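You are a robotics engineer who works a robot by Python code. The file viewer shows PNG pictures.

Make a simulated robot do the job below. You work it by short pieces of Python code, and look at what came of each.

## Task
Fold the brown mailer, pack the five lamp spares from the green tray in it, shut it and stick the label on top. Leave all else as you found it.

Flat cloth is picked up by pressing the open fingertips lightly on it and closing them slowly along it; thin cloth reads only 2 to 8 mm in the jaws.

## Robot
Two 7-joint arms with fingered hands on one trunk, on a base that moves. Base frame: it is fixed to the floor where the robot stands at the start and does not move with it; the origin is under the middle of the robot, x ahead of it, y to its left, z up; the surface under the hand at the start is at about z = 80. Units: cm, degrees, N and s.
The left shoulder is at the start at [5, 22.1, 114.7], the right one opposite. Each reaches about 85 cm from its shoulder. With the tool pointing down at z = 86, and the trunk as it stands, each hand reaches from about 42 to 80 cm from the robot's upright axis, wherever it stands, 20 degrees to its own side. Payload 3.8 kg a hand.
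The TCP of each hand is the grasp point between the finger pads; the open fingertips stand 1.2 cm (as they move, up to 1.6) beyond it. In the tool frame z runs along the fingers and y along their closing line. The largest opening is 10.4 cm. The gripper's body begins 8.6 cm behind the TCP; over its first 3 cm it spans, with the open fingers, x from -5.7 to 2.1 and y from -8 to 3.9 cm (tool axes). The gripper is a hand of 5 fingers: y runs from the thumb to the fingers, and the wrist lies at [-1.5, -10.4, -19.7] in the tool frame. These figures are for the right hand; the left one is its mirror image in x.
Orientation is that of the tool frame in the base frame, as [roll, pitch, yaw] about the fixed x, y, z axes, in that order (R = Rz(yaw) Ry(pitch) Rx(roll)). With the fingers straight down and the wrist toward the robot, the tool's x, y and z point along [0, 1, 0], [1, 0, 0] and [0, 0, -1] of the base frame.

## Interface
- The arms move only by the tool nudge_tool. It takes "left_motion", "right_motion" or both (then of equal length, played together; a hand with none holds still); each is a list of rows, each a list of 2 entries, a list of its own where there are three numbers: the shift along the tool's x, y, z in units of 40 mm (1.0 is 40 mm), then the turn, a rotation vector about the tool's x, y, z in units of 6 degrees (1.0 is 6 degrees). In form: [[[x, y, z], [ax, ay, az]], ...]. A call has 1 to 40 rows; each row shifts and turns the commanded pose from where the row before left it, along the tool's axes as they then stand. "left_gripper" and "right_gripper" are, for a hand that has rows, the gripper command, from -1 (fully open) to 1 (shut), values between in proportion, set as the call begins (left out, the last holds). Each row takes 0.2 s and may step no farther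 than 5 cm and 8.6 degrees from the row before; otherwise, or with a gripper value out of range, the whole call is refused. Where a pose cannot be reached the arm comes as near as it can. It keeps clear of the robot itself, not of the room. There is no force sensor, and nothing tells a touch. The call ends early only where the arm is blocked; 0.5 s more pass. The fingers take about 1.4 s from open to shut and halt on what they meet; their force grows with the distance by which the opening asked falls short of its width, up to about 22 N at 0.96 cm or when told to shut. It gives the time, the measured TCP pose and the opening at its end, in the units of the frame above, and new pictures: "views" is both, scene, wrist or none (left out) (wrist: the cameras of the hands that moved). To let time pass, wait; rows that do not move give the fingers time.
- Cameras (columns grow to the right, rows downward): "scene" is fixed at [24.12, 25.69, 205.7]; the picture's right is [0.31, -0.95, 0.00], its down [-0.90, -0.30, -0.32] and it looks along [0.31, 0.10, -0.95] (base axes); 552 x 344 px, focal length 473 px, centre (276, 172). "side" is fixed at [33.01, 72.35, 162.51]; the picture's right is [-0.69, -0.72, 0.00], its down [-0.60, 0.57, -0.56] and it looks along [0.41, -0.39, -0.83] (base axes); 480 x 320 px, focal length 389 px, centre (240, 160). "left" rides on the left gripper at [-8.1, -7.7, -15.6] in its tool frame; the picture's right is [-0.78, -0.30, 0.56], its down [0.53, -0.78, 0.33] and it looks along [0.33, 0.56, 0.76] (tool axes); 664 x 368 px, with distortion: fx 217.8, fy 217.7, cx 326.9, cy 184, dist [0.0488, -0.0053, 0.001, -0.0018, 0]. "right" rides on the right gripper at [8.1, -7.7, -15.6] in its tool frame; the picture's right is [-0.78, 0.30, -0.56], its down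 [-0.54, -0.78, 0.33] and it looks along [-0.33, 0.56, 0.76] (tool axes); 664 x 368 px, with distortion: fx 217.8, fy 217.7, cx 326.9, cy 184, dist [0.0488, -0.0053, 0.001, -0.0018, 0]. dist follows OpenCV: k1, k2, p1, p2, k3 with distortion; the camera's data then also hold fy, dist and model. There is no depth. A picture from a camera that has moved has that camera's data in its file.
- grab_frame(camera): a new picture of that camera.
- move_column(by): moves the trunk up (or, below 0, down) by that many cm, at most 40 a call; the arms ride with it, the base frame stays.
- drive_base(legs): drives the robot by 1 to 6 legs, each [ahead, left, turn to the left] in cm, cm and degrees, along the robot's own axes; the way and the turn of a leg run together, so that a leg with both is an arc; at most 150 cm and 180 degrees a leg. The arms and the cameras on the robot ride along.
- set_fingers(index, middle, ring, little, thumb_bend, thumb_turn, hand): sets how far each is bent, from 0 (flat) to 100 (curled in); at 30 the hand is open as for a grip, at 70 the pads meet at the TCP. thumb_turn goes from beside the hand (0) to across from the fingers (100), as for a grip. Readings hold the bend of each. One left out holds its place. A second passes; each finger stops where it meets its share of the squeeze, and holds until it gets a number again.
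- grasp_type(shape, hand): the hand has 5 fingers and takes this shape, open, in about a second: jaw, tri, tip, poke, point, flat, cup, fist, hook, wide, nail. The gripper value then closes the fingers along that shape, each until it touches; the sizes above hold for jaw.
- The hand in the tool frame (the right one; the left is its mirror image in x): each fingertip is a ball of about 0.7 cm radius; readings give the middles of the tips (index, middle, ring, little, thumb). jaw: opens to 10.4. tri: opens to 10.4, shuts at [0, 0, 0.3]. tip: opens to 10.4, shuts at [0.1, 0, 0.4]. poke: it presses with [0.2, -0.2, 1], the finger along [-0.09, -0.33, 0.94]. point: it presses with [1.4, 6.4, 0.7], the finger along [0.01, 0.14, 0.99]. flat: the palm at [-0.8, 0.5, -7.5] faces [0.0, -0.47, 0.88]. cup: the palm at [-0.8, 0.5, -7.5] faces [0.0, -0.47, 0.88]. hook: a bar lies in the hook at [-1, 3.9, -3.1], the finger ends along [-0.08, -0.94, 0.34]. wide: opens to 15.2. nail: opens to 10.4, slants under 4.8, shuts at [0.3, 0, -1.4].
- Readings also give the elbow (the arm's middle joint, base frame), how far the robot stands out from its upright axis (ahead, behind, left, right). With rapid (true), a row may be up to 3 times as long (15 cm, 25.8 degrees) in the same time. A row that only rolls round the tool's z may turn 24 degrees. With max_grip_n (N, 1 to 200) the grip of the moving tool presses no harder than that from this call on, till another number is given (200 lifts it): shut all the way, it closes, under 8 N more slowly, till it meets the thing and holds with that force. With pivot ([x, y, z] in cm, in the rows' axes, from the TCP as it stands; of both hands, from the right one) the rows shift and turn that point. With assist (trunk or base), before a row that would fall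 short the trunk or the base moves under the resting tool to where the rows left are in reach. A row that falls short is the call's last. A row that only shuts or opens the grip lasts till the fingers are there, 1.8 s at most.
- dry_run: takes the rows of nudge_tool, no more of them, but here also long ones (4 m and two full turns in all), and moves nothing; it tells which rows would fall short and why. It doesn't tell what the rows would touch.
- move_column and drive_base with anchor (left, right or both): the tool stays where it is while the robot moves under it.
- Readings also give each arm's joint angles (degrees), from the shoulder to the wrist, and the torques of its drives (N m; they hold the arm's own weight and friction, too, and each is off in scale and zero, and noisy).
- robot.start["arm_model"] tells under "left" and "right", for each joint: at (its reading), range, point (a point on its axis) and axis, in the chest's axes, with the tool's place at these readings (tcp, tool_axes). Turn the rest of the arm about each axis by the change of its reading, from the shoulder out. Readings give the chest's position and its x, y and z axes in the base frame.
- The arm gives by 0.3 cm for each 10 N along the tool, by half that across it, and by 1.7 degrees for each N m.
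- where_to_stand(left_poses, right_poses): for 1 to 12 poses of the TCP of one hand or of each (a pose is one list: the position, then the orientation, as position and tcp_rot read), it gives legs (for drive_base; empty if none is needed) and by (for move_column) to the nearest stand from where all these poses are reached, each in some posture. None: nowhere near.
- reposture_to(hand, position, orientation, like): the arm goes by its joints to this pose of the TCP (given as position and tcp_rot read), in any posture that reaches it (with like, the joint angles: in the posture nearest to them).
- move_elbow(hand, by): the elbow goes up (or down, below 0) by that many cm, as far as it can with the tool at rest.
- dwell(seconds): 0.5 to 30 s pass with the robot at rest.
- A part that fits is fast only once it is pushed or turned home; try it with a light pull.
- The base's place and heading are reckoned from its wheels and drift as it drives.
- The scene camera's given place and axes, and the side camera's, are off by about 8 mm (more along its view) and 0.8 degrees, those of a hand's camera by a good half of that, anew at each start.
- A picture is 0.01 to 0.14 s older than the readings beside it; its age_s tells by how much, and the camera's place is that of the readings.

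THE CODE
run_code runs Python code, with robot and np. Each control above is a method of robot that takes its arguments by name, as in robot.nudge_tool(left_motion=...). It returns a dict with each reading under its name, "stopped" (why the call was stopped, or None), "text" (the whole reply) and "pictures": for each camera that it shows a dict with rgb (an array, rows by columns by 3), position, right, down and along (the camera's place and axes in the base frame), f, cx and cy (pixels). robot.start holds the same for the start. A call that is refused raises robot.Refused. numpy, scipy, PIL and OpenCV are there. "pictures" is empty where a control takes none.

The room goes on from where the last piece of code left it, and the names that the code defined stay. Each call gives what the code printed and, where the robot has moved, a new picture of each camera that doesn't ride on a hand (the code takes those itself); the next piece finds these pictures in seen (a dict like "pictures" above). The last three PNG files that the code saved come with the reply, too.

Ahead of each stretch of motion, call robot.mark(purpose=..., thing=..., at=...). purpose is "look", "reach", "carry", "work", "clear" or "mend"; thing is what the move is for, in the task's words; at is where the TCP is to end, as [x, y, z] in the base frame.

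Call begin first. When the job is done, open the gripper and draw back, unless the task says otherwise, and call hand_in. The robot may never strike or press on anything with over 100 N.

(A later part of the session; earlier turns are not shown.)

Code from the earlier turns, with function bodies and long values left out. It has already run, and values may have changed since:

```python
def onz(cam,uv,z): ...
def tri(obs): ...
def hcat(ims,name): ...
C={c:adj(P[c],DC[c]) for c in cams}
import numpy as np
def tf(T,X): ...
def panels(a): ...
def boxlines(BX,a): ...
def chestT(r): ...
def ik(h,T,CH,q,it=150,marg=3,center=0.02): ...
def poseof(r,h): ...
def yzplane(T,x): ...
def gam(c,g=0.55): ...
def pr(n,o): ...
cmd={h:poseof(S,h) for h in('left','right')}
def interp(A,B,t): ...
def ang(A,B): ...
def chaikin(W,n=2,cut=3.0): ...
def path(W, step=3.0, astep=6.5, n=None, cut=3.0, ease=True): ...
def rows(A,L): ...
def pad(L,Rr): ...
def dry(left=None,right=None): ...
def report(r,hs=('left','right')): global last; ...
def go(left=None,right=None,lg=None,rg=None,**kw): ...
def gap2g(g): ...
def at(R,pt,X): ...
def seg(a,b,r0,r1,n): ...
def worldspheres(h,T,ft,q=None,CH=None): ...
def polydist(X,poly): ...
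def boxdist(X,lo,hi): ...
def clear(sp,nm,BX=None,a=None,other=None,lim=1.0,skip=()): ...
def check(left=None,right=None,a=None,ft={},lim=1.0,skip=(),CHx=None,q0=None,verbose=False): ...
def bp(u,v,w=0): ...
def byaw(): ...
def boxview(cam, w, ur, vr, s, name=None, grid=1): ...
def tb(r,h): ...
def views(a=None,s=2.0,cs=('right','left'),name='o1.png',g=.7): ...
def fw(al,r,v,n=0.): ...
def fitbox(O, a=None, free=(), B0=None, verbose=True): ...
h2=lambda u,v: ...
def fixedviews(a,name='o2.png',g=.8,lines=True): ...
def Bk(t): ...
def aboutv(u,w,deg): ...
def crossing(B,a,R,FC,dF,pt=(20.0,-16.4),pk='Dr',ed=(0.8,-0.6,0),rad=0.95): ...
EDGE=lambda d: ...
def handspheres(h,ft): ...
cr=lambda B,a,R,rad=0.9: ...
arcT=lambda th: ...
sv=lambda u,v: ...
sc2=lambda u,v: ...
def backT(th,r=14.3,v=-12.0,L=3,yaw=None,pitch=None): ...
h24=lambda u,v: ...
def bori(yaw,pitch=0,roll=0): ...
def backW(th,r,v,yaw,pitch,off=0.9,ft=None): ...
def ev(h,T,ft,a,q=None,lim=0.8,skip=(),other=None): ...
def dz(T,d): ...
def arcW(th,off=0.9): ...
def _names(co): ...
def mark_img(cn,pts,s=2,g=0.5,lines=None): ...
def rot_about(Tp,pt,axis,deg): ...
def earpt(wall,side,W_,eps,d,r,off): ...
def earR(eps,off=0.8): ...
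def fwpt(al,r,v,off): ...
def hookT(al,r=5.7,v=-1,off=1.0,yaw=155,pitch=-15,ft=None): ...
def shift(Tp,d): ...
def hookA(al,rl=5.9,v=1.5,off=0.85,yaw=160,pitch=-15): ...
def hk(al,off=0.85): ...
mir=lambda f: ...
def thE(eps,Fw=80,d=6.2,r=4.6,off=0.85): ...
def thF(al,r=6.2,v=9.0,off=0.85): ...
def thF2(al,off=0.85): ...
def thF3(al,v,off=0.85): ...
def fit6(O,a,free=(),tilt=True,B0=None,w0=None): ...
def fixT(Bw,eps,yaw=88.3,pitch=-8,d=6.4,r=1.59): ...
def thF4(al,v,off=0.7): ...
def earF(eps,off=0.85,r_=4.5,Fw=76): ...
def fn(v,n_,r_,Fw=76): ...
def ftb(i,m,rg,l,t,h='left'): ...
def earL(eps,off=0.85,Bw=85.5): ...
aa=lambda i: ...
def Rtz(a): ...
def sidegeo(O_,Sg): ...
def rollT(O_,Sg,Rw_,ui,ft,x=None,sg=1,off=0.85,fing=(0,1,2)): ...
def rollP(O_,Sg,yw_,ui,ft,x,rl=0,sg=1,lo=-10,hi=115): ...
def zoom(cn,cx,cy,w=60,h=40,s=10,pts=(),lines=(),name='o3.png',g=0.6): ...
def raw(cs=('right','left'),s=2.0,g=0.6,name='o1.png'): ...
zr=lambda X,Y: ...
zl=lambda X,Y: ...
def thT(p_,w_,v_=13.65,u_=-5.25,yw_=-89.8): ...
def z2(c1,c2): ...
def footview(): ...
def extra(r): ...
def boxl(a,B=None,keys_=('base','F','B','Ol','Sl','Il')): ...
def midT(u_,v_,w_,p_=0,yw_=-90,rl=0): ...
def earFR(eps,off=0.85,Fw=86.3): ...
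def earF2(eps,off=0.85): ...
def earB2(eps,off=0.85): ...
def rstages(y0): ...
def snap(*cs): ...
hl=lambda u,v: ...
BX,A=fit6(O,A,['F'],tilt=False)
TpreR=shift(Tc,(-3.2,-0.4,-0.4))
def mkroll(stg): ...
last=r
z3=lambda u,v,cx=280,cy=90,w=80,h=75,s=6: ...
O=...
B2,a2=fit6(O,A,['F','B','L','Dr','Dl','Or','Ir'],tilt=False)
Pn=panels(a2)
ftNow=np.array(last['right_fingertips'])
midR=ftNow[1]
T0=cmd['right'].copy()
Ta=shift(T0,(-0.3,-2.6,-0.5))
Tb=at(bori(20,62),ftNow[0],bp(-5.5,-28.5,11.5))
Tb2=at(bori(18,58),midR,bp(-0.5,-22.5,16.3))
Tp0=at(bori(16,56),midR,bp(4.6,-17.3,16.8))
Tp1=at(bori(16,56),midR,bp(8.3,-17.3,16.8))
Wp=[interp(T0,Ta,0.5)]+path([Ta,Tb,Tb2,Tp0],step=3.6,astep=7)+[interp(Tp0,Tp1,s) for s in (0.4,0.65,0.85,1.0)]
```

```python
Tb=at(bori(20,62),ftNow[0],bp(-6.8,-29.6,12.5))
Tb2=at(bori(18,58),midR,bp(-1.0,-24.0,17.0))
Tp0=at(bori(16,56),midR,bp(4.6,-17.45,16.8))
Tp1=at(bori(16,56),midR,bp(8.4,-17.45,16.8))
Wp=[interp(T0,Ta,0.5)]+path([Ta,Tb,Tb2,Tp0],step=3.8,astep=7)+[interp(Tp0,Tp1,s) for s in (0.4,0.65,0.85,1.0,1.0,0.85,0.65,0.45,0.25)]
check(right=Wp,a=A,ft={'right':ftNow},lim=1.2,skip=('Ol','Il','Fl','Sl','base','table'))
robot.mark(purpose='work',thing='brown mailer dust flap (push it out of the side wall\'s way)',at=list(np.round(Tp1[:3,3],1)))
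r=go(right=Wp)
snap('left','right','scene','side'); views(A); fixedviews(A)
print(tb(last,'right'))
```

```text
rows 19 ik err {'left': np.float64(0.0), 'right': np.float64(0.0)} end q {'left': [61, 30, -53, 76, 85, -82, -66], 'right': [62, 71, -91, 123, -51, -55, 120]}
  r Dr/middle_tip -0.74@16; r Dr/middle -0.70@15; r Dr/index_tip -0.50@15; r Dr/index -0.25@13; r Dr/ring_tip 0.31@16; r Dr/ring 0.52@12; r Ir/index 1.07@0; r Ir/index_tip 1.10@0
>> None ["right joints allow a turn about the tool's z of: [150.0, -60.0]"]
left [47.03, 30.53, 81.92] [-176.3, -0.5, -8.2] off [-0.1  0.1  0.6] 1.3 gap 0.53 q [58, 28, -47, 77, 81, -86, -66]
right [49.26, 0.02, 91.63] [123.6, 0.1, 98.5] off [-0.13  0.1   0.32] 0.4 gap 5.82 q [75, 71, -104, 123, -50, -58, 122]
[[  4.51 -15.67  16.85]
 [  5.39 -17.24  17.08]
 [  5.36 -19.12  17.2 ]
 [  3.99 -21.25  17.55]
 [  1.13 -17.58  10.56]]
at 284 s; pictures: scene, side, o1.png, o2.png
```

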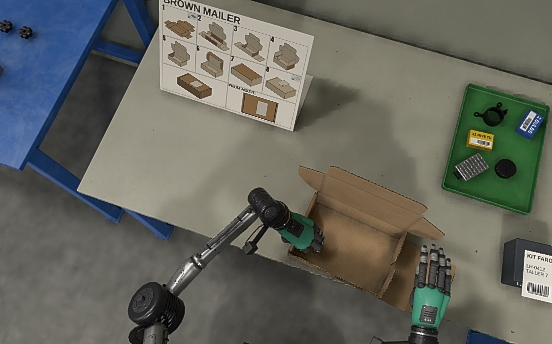

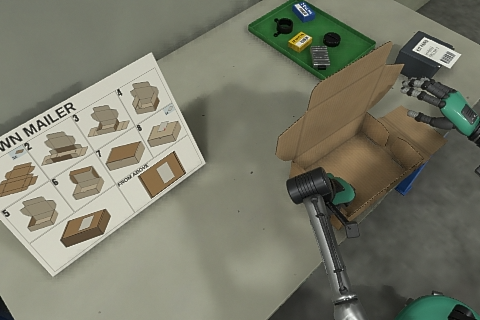

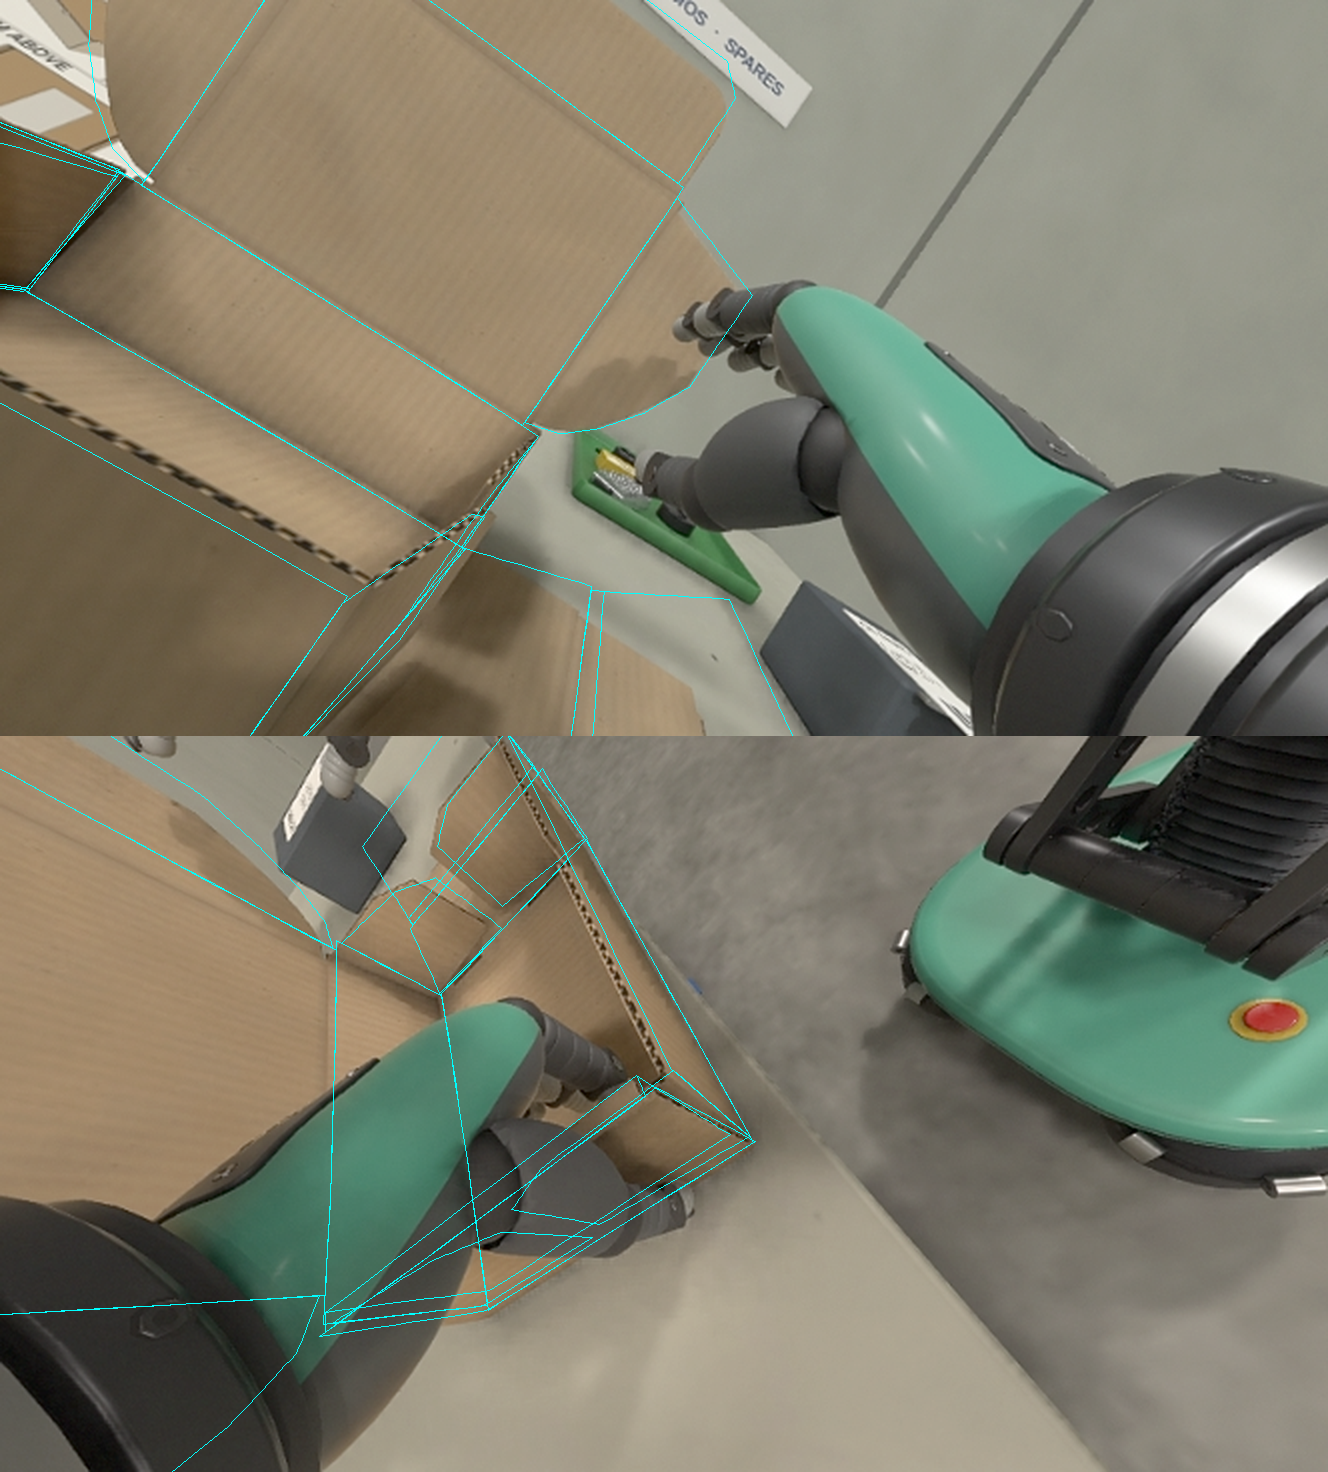

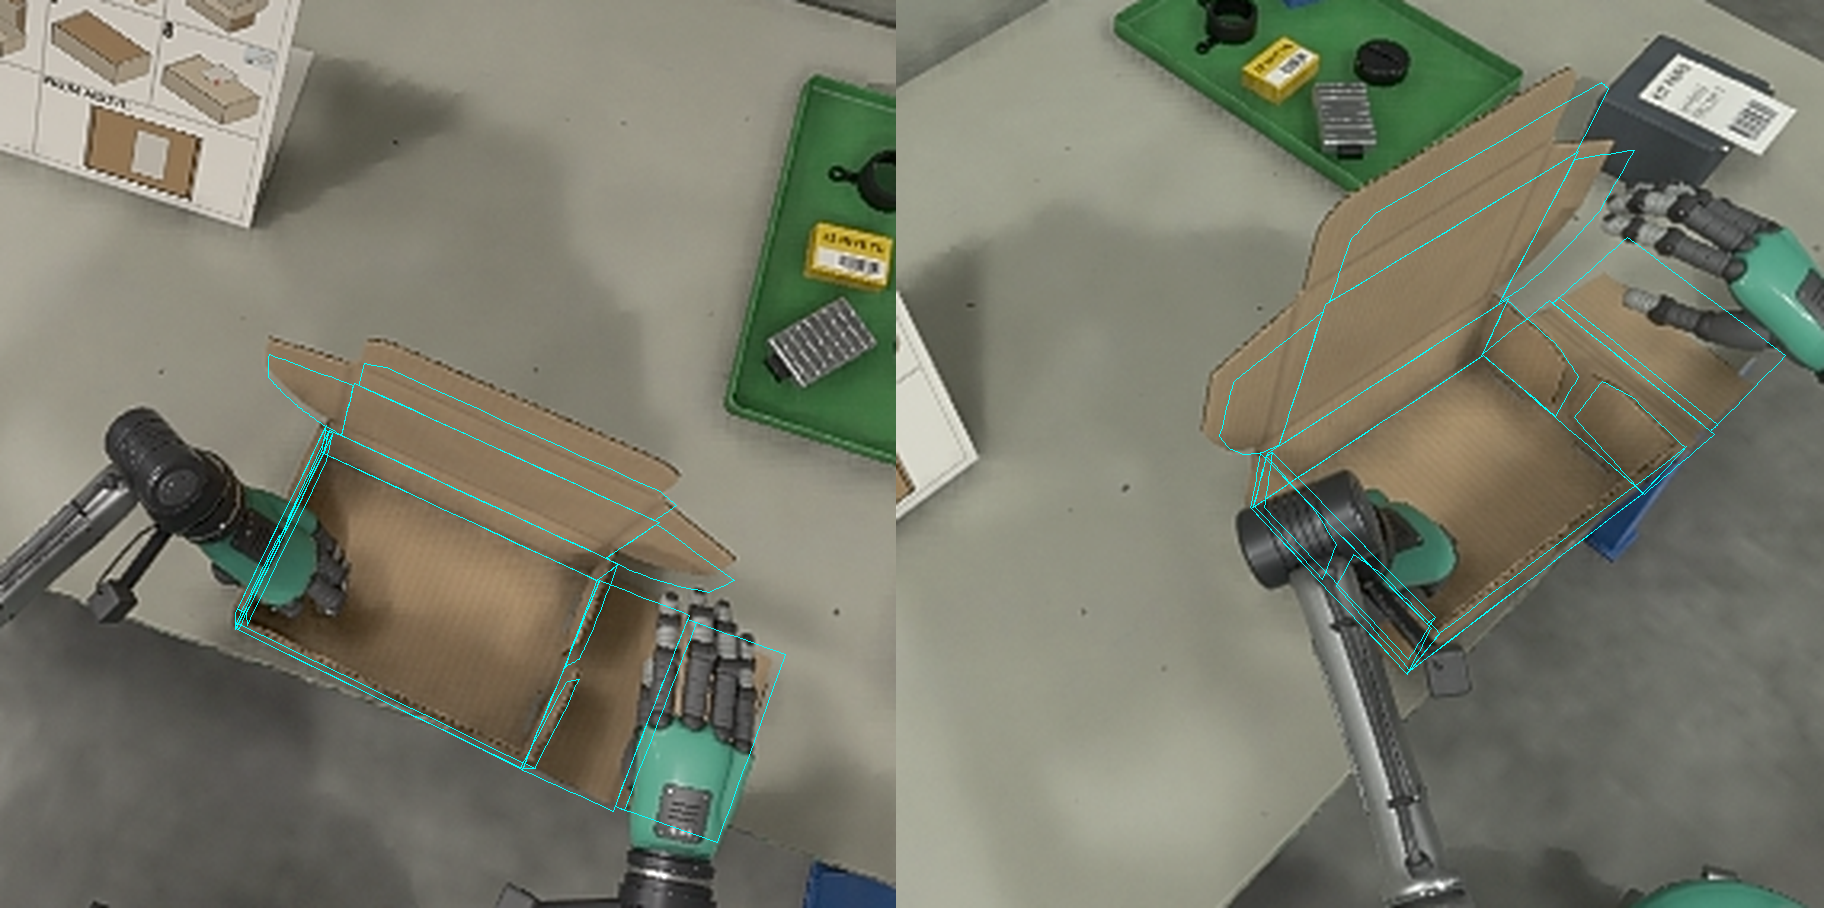

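```python
A['Or']=0;A['Ir']=0
O=[('side',sv(1613,141),'Dr',29.6,-18.15),('side',sv(1211,377),'Dl',29.6,18.15),('scene',sc2(270,338),'Dl',29.6,18.15),('scene',sc2(736,559),'Dr',29.6,-18.15),
   ('right',h2(541,432),'B',16.0,-12.55),('right',h2(375,582),'F',-15.85,-12.55),('right',h2(153,181),'B',16.0,11.45),
   ('side',sv(1604,273),'Ir',7.8,-28.05),('right',h2(692,688),'Ir',7.8,-28.05),('right',h2(26,291),'base',8.45,12.55),
   ('left',hl(754,1141),'Ol',-8.55,12.78),('left',hl(327,950),'B',16.0,-11.45),('side',sv(1569,67),'T',39.5,-9.6),('right',h2(672,196),'L',32.55,-11.45)]
B2,a2=fit6(O,A,['F','B','L','Dr','Dl','Or'],tilt=False)
Pn=panels(a2); print(np.round(Pn['Dr'][1],2)); print(np.round(Pn['Br'][1],2))
views(a2)
```

```text
fit [50.48 17.44 -6.78  0.   -0.    0.   87.56 87.11  2.93  8.64  0.29  1.14] ['F', 'B', 'L', 'Dr', 'Dl', 'Or']
 res [[0.2, -0.1], [0.3, -0.2], [0.2, 0.1], [0.2, 0.0], [-0.1, 0.0], [-0.1, -0.1], [-0.1, 0.6], [0.1, 0.1], [-0.4, -0.2], [-0.0, -0.1], [0.0, 0.0], [0.3, 0.9], [0.1, -0.1], [0.4, 0.1]]
[[  8.83 -11.45   7.74]
 [  8.53 -13.43   8.34]
 [  8.26 -15.21   9.94]
 [  8.02 -16.79  12.14]
 [  7.82 -18.07  14.84]
 [  7.82 -18.07  21.14]
 [  8.82 -11.45  23.39]]
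[[  8.46 -12.55   0.25]
 [  0.63 -12.82   0.65]
 [  0.9  -12.82   5.99]
 [  3.4  -12.74   7.06]
 [  8.82 -12.55   7.24]]
at 284 s; pictures: o1.png
```

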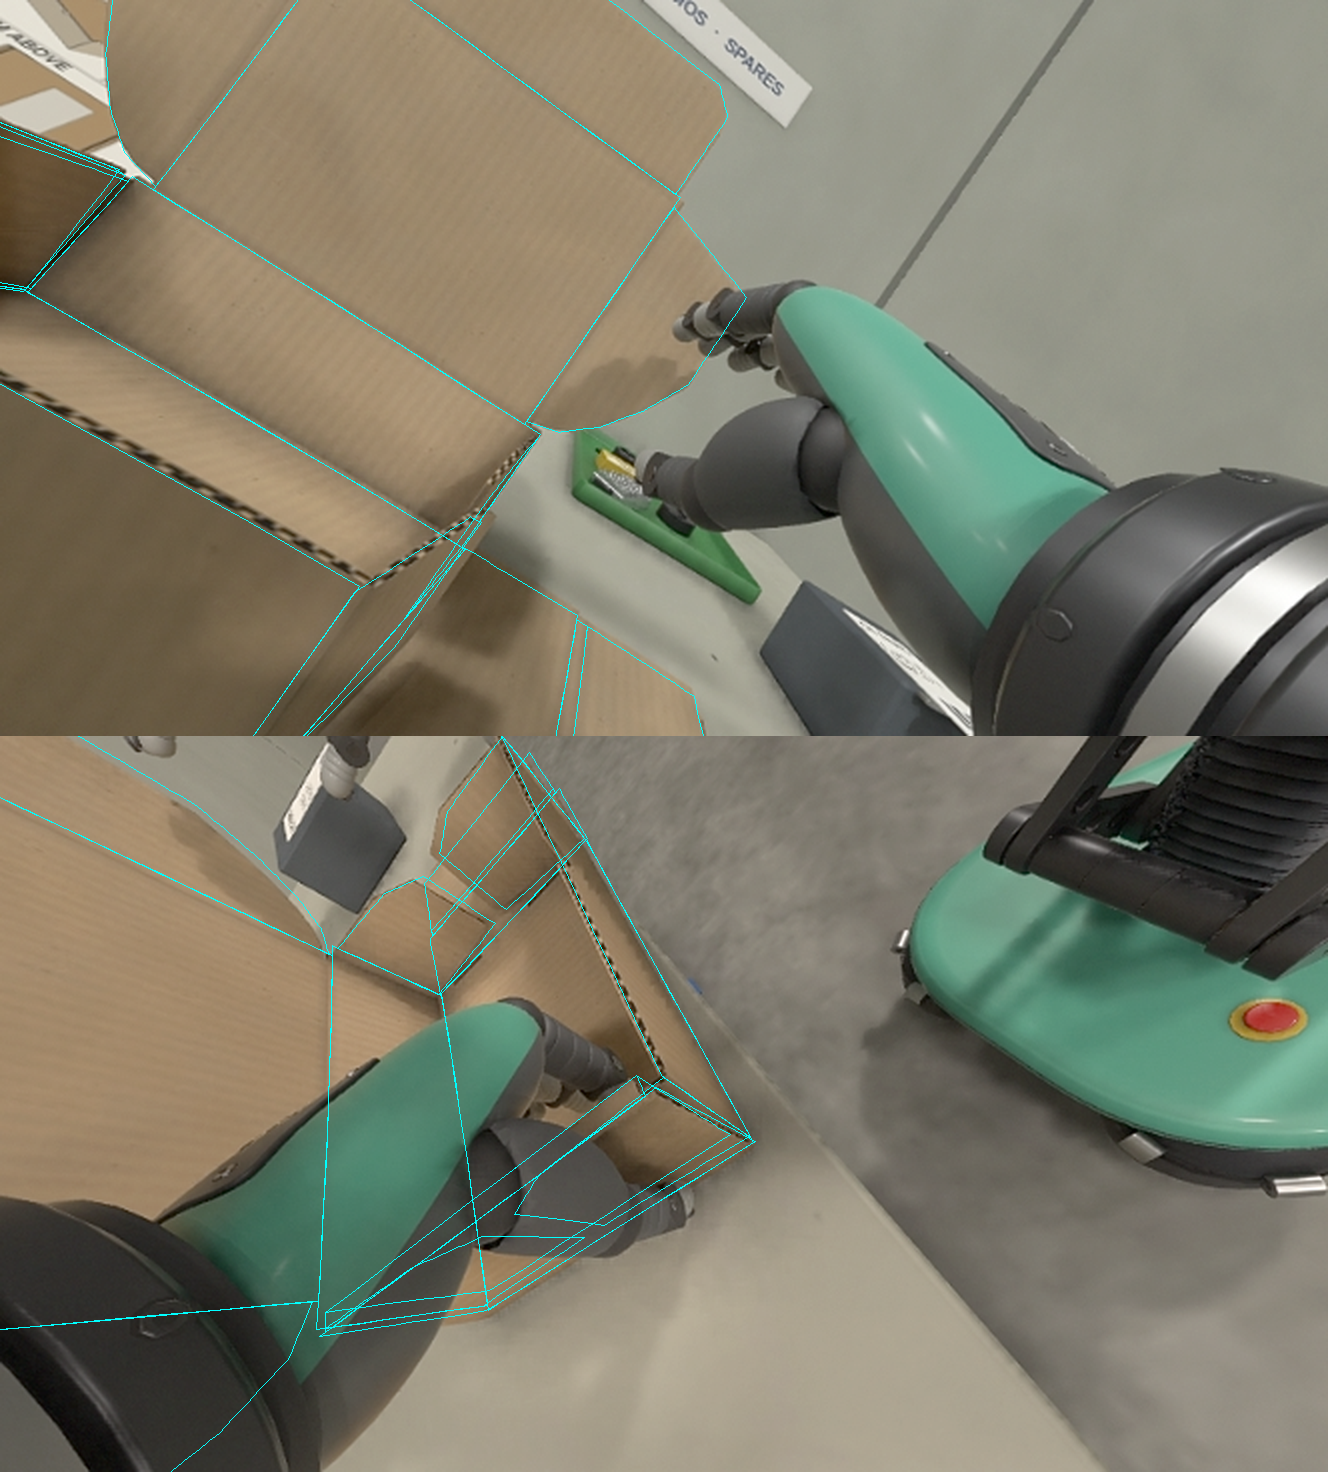

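```python
A.update({k:a2[k] for k in ('F','B','L','Dr','Dl')})
Tn=cmd['right'].copy()
Tp2=at(bori(16,56),midR,bp(9.25,-17.45,16.8))
push=[interp(Tn,Tp2,s) for s in (0.4,0.7,0.9,1.0,1.0,0.85,0.65)]
Tv=at(bori(20,62),ftNow[0],bp(-8.5,-28.3,9.5))
Tv2=at(bori(20,64),ftNow[0],bp(-10.8,-27.7,3.0))
back=path([push[-1],at(bori(17,57),midR,bp(2.5,-20.5,16.8)),Tv,Tv2,TpreR],step=4.0,astep=7)
Wp=push+back
print(len(Wp),dry(right=Wp)[:100])
check(right=Wp,a=A,ft={'right':ftNow},lim=1.5,skip=('Ol','Il','Fl','Sl','base','Dr'))
robot.mark(purpose='work',thing='brown mailer dust flap (push it out of the side wall\'s way)',at=list(np.round(Tp2[:3,3],1)))
r=go(right=push)
robot.mark(purpose='reach',thing='brown mailer right side wall',at=list(np.round(TpreR[:3,3],1)))
r=go(right=back)
snap('left','right','scene','side'); views(A); fixedviews(A)
```

```text
18 every row is in reach
right fingertips at the last pose, as now bent (base frame): [[36.3, -8.2, 78.
rows 18 ik err {'left': np.float64(0.0), 'right': np.float64(0.0)} end q {'left': [61, 30, -53, 76, 85, -83, -66], 'right': [38, 66, -107, 94, -93, -85, 157]}
  l table/middle_tip -0.47@0; l table/ring_tip -0.03@0; l table/thumb_tip 0.16@0; l table/index_tip 0.54@0; l table/middle 0.63@17; l table/ring 0.95@0; l table/thumb 0.97@0; l table/index 1.17@17; r Ir/middle_tip 1.21@16
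>> None ["right joints allow a turn about the tool's z of: [190.0, -60.0]"]
left [47.04, 30.53, 81.91] [-176.4, -0.4, -8.3] off [-0.09  0.1   0.59] 1.4 gap 0.53 q [58, 28, -47, 76, 81, -85, -67]
right [51.61, -0.23, 91.53] [123.6, 0.1, 98.5] off [-0.16  0.16  0.22] 0.4 gap 5.83 q [76, 68, -104, 118, -49, -56, 124]
>> None ["right joints allow a turn about the tool's z of: [30.0, -110.0]"]
left [47.04, 30.52, 81.91] [-176.4, -0.4, -8.3] off [-0.09  0.09  0.59] 1.4 gap 0.53 q [58, 28, -47, 77, 81, -85, -67]
right [33.94, -9.55, 72.53] [115.8, -0.1, 102.3] off [0.14 0.18 0.24] 0.4 gap 5.82 q [49, 64, -121, 94, -88, -90, 156]
at 288 s; pictures: scene, side, o1.png, o2.png
```

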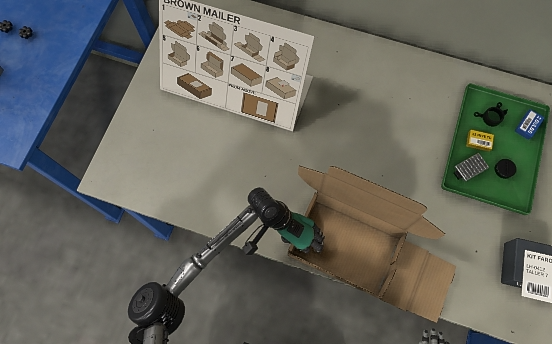

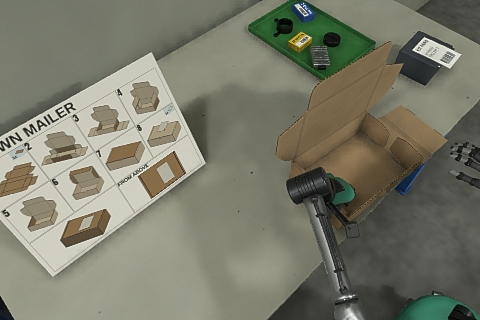

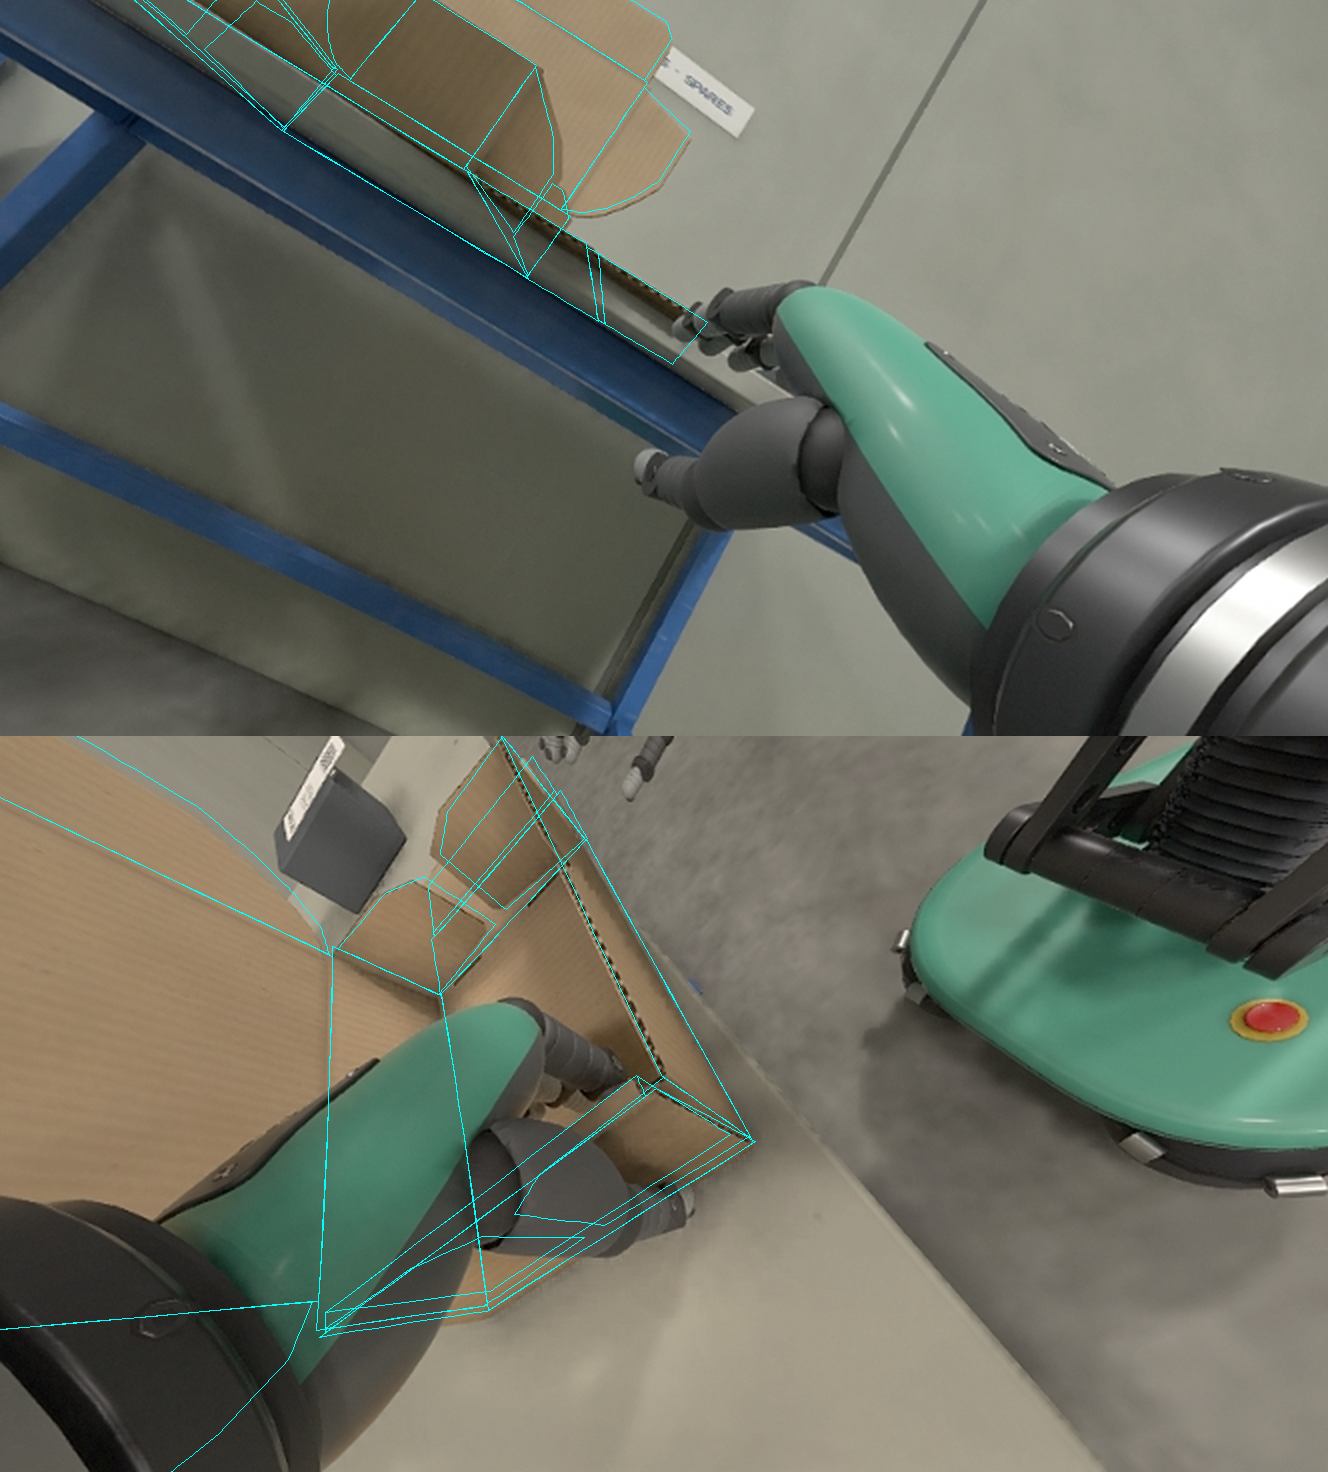

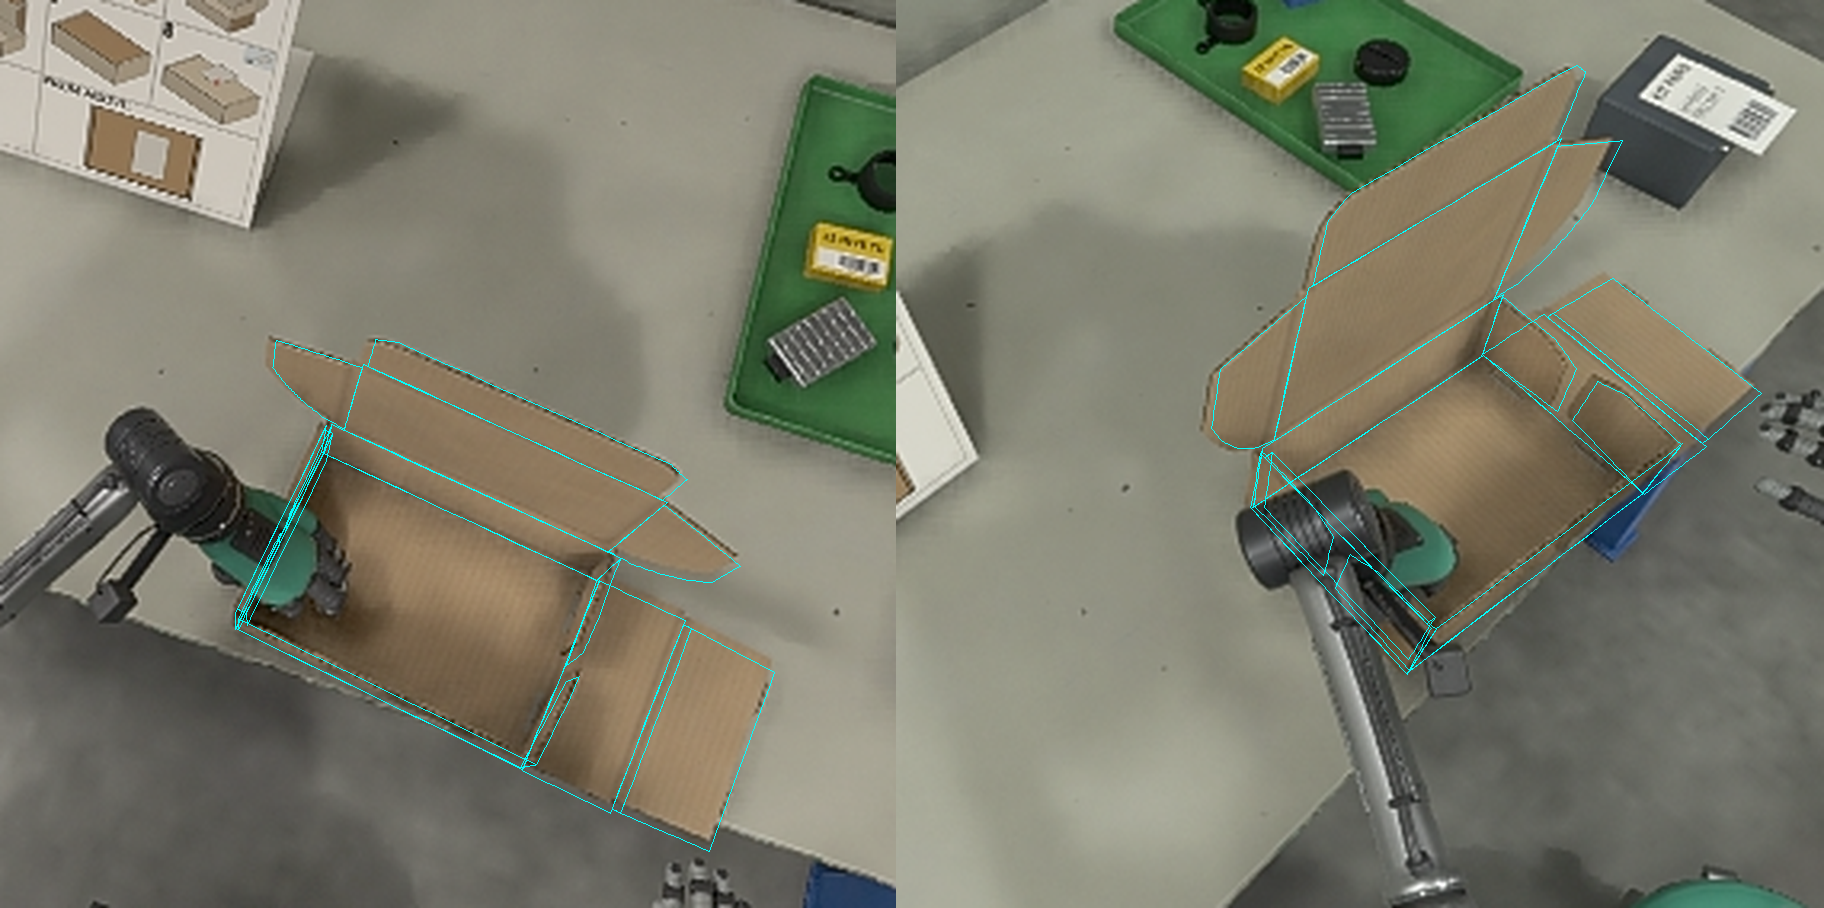

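```python
I1=zoom('scene',420,235,40,40,11,name=None); I2=zoom('side',385,80,40,45,10,name=None)
hcat([I1,I2],'o3.png')
I1=zoom('scene',420,290,45,40,10,name=None); I2=zoom('side',415,135,40,40,10,name=None)
hcat([I1,I2],'o2.png')
zoom('right',295,110,70,65,7,name='o1.png')
```

```text
at 288 s; pictures: o3.png, o2.png, o1.png
```

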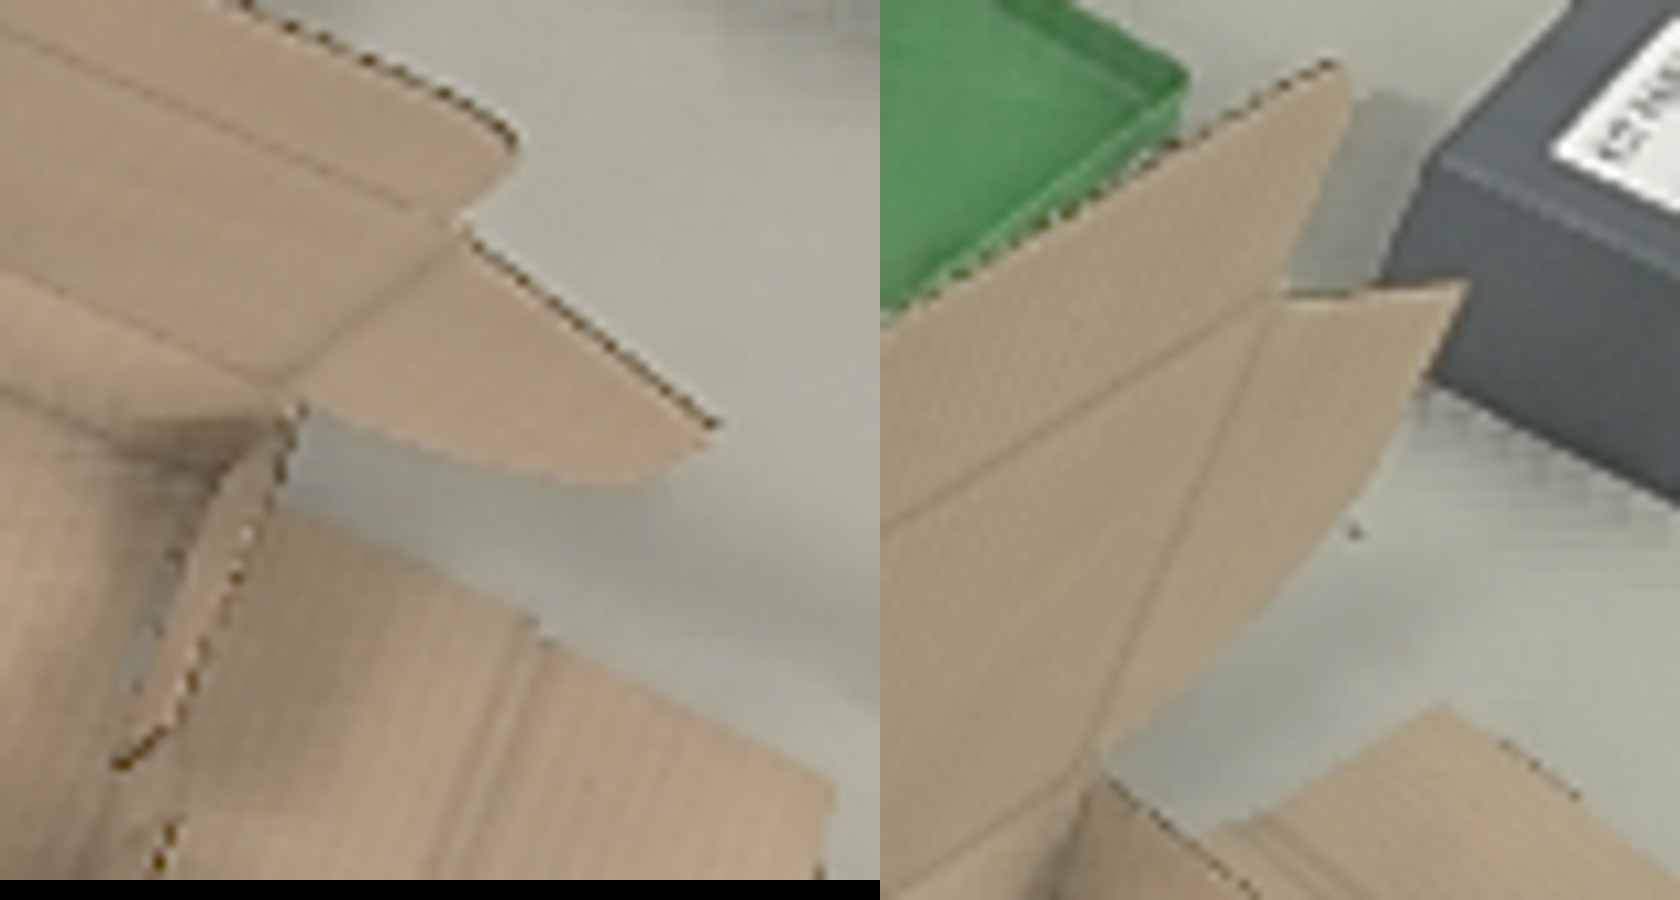

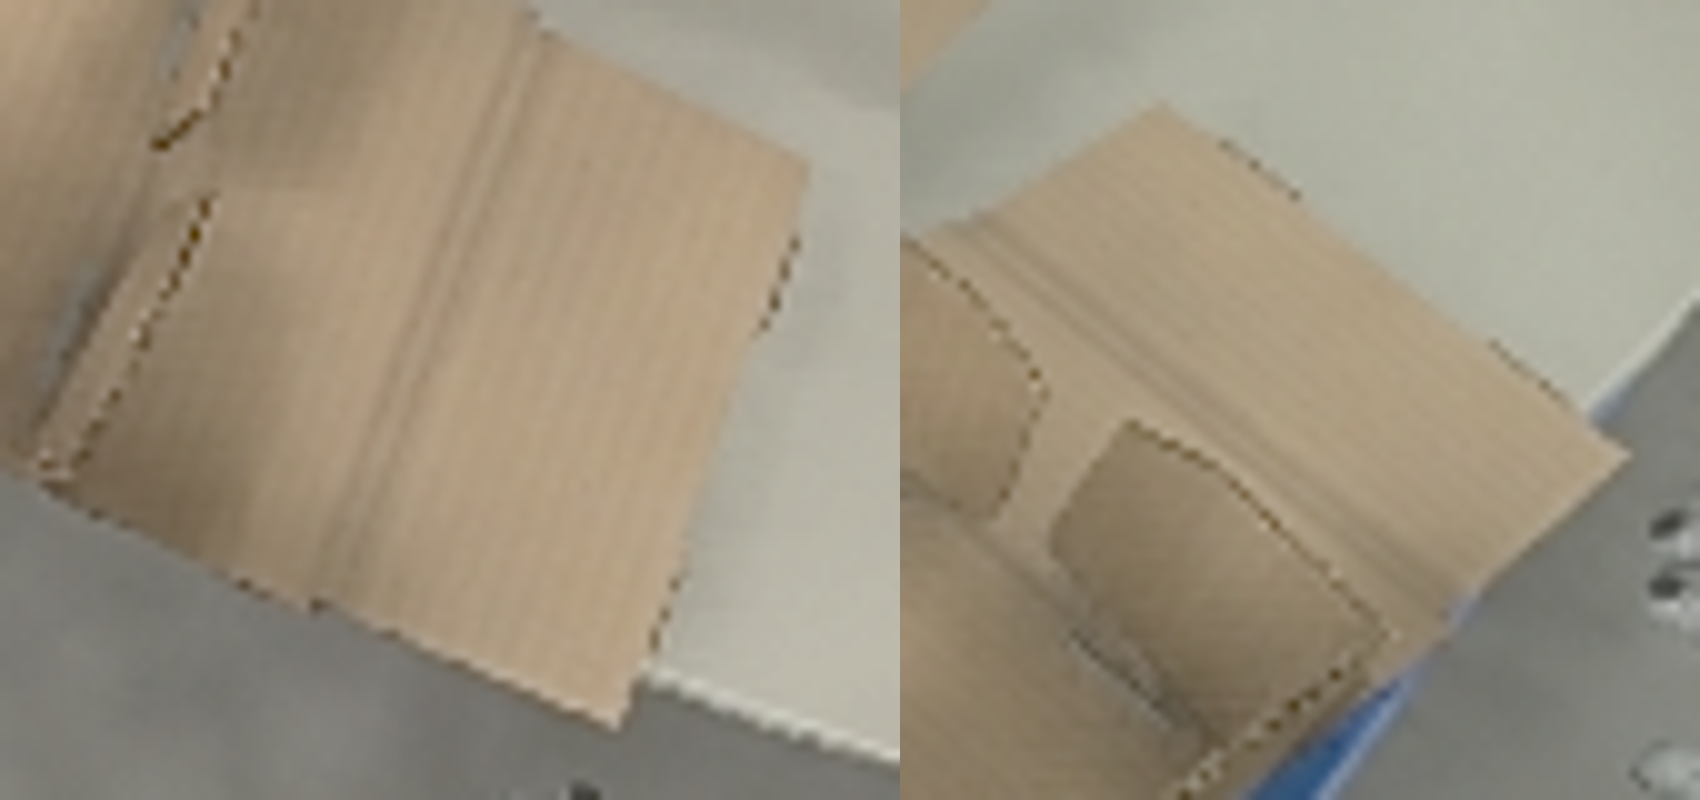

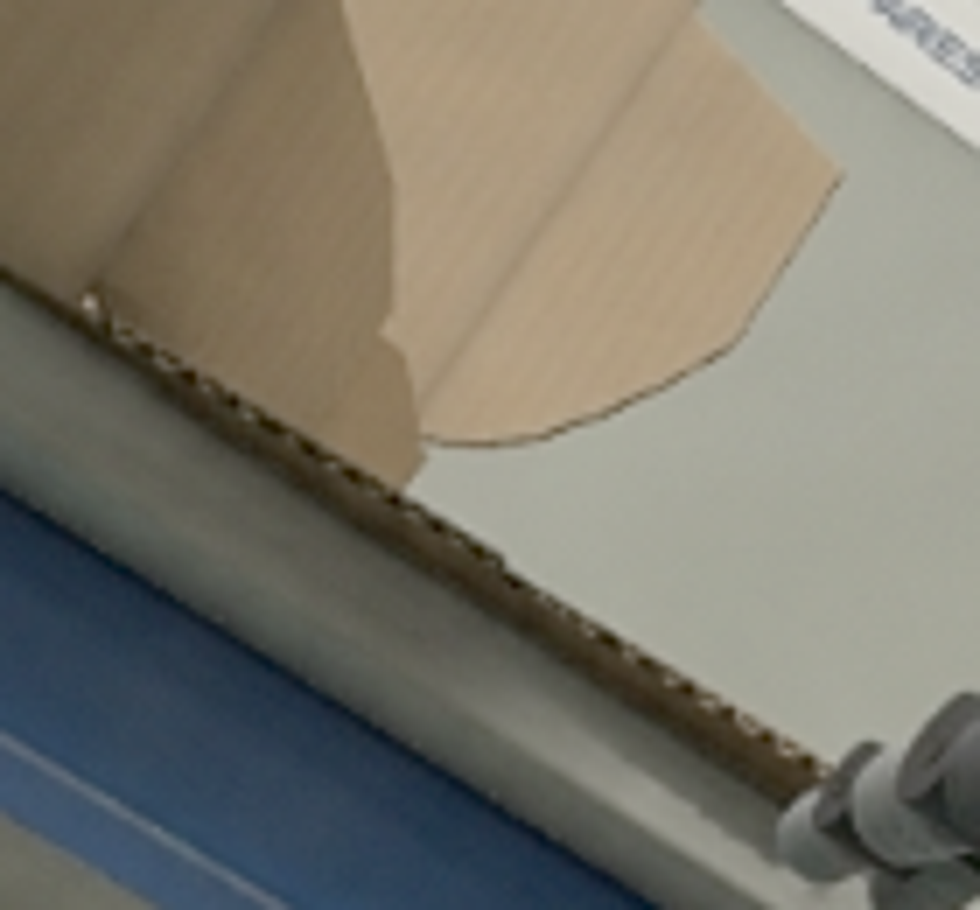

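```python
zz=lambda u,v,cx,cy,w,h,s,ox=0:(cx-w+(u-ox)/s-0.5,cy-h+v/s-0.5)
s1=lambda u,v:zz(u,v,420,235,40,40,11); d1=lambda u,v:zz(u,v,385,80,40,45,10,880)
s2=lambda u,v:zz(u,v,420,290,45,40,10); d2=lambda u,v:zz(u,v,415,135,40,40,10,900)
r1=lambda u,v:zz(u,v,295,110,70,65,7)
O=[('scene',s1(835,782),'Ir',7.8,-28.05),('scene',s1(535,618),'Or',8.55,-20.33),('scene',s2(618,730),'Ir',-7.8,-28.05),('scene',s2(313,612),'Or',-8.55,-20.33),
   ('side',d1(1445,705),'Ir',7.8,-28.05),('side',d2(1632,456),'Ir',-7.8,-28.05),('side',d2(1447,640),'Or',-8.55,-20.33),('left',hl(754,1141),'Ol',-8.55,12.78),
   ('right',r1(503,560),'Or',-8.55,-20.33),('right',r1(92,297),'Or',-8.55,-12.78)]
B2,a2=fit6(O,A,['Or'],tilt=False)
Bi=np.linalg.inv(B2)
for nm,ob in dict(top=[('scene',s1(720,430)),('side',d1(1468,283)),('right',r1(843,177))],low=[('scene',s1(625,487)),('side',d1(1360,487)),('right',r1(738,345))],
                  wall=[('scene',s1(305,405)),('side',d1(1108,772)),('right',r1(428,457))],htop=[('scene',s1(462,233)),('side',d1(1278,297))],
                  Irb=[('scene',s1(835,782)),('side',d1(1445,705))],Irf=[('scene',s2(618,730)),('side',d2(1632,456))]).items():
    X,res=tri([(C[c],p) for c,p in ob]); X2,_=tri([(C[c],p) for c,p in ob[:2]]); print(nm,np.round(tf(Bi,X),2),np.round(tf(Bi,X2),2),res)
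print('edge', [np.round(tf(Bi,np.array([41.15,y,80.1])),2) for y in (-12,-10,-8)])
X=onz(C['scene'],s2(650,672),80.1); print(X,tf(Bi,X))
```

```text
fit [50.6  17.53 -6.2   0.    0.    0.    1.05] ['Or']
 res [[0.1, 0.0], [0.1, 0.0], [0.1, -0.1], [0.2, 0.1], [-0.1, 0.1], [-0.1, 0.1], [0.3, -0.2], [0.0, 0.0], [-0.2, -0.1], [-0.3, 0.2]]
top [  7.91 -18.28  20.91] [  7.72 -17.83  21.33] [array([1.6, 0.2]), array([0.2, 0.3]), array([-1.5, -0.7])]
low [  8.02 -18.2   14.64] [  8.01 -17.91  14.6 ] [array([ 1.4, -0.2]), array([ 1.3, -0.3]), array([-2.6, -0.2])]
wall [  8.85 -12.55   7.44] [  8.64 -12.14   7.87] [array([1.3, 0.6]), array([-0.2, -0.4]), array([-1.9, -0.8])]
htop [  8.62 -11.3   23.76] [  8.62 -11.3   23.76] [array([ 0.1, -0.5]), array([0.4, 0.3])]
Irb [  7.55 -27.67   0.91] [  7.55 -27.67   0.91] [array([-0., -0.]), array([-0., -0.])]
Irf [ -7.94 -27.76   0.79] [ -7.94 -27.76   0.79] [array([ 0.1, -0.4]), array([0.3, 0.2])]
edge [array([ -6.2 , -30.38,  -0.1 ]), array([ -6.42, -28.39,  -0.1 ]), array([ -6.63, -26.4 ,  -0.1 ])]
[41.36 -9.92 80.1 ] [ -6.22 -28.29  -0.1 ]
at 288 s; pictures: none, as the robot has not moved
```

```python
BX=B2; A['Or']=0; A['Ir']=0; A['B']=87.5; A['L']=2.5; A['Dr']=6.5; A['F']=87
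ftNow=np.array(last['right_fingertips']); print(ftNow, last['right_joint angles'])
print([j['range'] for j in robot.start['arm_model']['right']['joints']] if 'joints' in robot.start['arm_model']['right'] else robot.start['arm_model']['right'])
for yw_ in (20,14,8,2):
  for p_ in (56,60,64,68):
    Tq=at(bori(yw_,p_),ftNow[1],bp(-7.3,-27.2,-1.2))
    X=tf(Tq,ftNow); Tq[0,3]+=41.15-0.72-X[:4,0].max()
    q,e=ik('right',Tq,chestT(last),np.array(last['right_joint angles']))
    print(yw_,p_,'e%.2f'%e,np.round(q).astype(int).tolist(),np.round(tf(np.linalg.inv(BX),tf(Tq,ftNow))[:3],2).tolist())
```

```text
[[ 0.73  6.52  0.02]
 [-1.1   7.05  0.16]
 [-2.82  6.73 -0.28]
 [-4.49  5.97 -2.06]
 [-0.17 -0.81  0.35]] [48.7, 63.9, -121.0, 93.6, -87.9, -90.1, 156.2]
{'at': [74.28, 25.6, -59.1, 94.84, 37.76, -89.65, 53.85], 'range': [[-66.0, 170.0], [-23.0, 147.0], [-147.0, 147.0], [2.0, 144.0], [-164.0, 164.0], [-115.0, 115.0], [-172.0, 172.0]], 'point': [[3.97, -15.22, 0.02], [3.97, -22.12, 0.02], [11.57, -25.9, -2.12], [30.79, -32.44, -5.94], [37.89, -25.05, -2.23], [47.28, -7.04, 6.99], [51.17, -7.04, 3.1]], 'axis': [[0.0, -1.0, -0.0001], [-0.2707, 0.0001, -0.9627], [0.8682, -0.432, -0.2442], [0.0188, -0.4632, 0.8861], [0.4209, 0.8075, 0.4132], [0.5701, -0.5898, 0.5719], [0.7081, -0.0002, -0.7061]], 'slides': [False, False, False, False, False, False, False], 'tcp': [60.39, -5.54, -11.07], 'tool_axes': [[0.0, 1.0, -0.0002], [0.9901, 0.0, 0.1406], [0.1406, -0.0002, -0.9901]]}
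20 56 e0.00 [54, 70, -119, 101, -86, -76, 154] [[-8.29, -25.62, -1.56], [-7.27, -27.2, -1.2], [-7.19, -29.0, -1.22]]
20 60 e0.00 [52, 66, -119, 97, -87, -80, 156] [[-8.26, -25.61, -1.59], [-7.27, -27.2, -1.2], [-7.19, -29.0, -1.26]]
20 64 e0.00 [50, 63, -118, 92, -88, -85, 157] [[-8.23, -25.6, -1.61], [-7.27, -27.2, -1.2], [-7.19, -29.0, -1.29]]
20 68 e0.00 [48, 59, -117, 87, -88, -89, 159] [[-8.21, -25.59, -1.64], [-7.27, -27.2, -1.2], [-7.18, -28.99, -1.33]]
14 56 e0.00 [52, 68, -117, 103, -79, -79, 148] [[-8.12, -25.52, -1.56], [-7.27, -27.2, -1.2], [-7.38, -29.0, -1.22]]
14 60 e0.00 [50, 64, -117, 99, -81, -84, 150] [[-8.09, -25.51, -1.59], [-7.27, -27.2, -1.2], [-7.38, -29.0, -1.26]]
14 64 e0.00 [48, 61, -116, 94, -82, -88, 152] [[-8.06, -25.51, -1.61], [-7.27, -27.2, -1.2], [-7.38, -29.0, -1.29]]
14 68 e0.00 [47, 58, -116, 89, -83, -92, 153] [[-8.03, -25.5, -1.64], [-7.27, -27.2, -1.2], [-7.37, -28.99, -1.33]]
8 56 e0.00 [49, 65, -115, 105, -73, -84, 143] [[-7.94, -25.44, -1.56], [-7.27, -27.2, -1.2], [-7.57, -28.98, -1.22]]
8 60 e0.00 [48, 62, -115, 101, -75, -87, 145] [[-7.91, -25.44, -1.59], [-7.27, -27.2, -1.2], [-7.57, -28.98, -1.26]]
8 64 e0.00 [46, 59, -114, 96, -77, -91, 147] [[-7.88, -25.43, -1.61], [-7.27, -27.2, -1.2], [-7.56, -28.97, -1.29]]
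8 68 e0.00 [45, 56, -114, 91, -79, -95, 148] [[-7.85, -25.43, -1.64], [-7.27, -27.2, -1.2], [-7.56, -28.97, -1.33]]
2 56 e0.00 [48, 62, -113, 106, -68, -88, 138] [[-7.75, -25.38, -1.56], [-7.27, -27.2, -1.2], [-7.76, -28.93, -1.22]]
2 60 e0.00 [46, 59, -113, 102, -70, -92, 140] [[-7.72, -25.38, -1.59], [-7.27, -27.2, -1.2], [-7.75, -28.93, -1.26]]
2 64 e0.00 [45, 56, -112, 97, -72, -95, 142] [[-7.69, -25.38, -1.61], [-7.27, -27.2, -1.2], [-7.75, -28.93, -1.29]]
2 68 e0.00 [44, 53, -112, 92, -74, -98, 144] [[-7.66, -25.38, -1.64], [-7.27, -27.2, -1.2], [-7.74, -28.93, -1.33]]
at 288 s; pictures: none, as the robot has not moved
```

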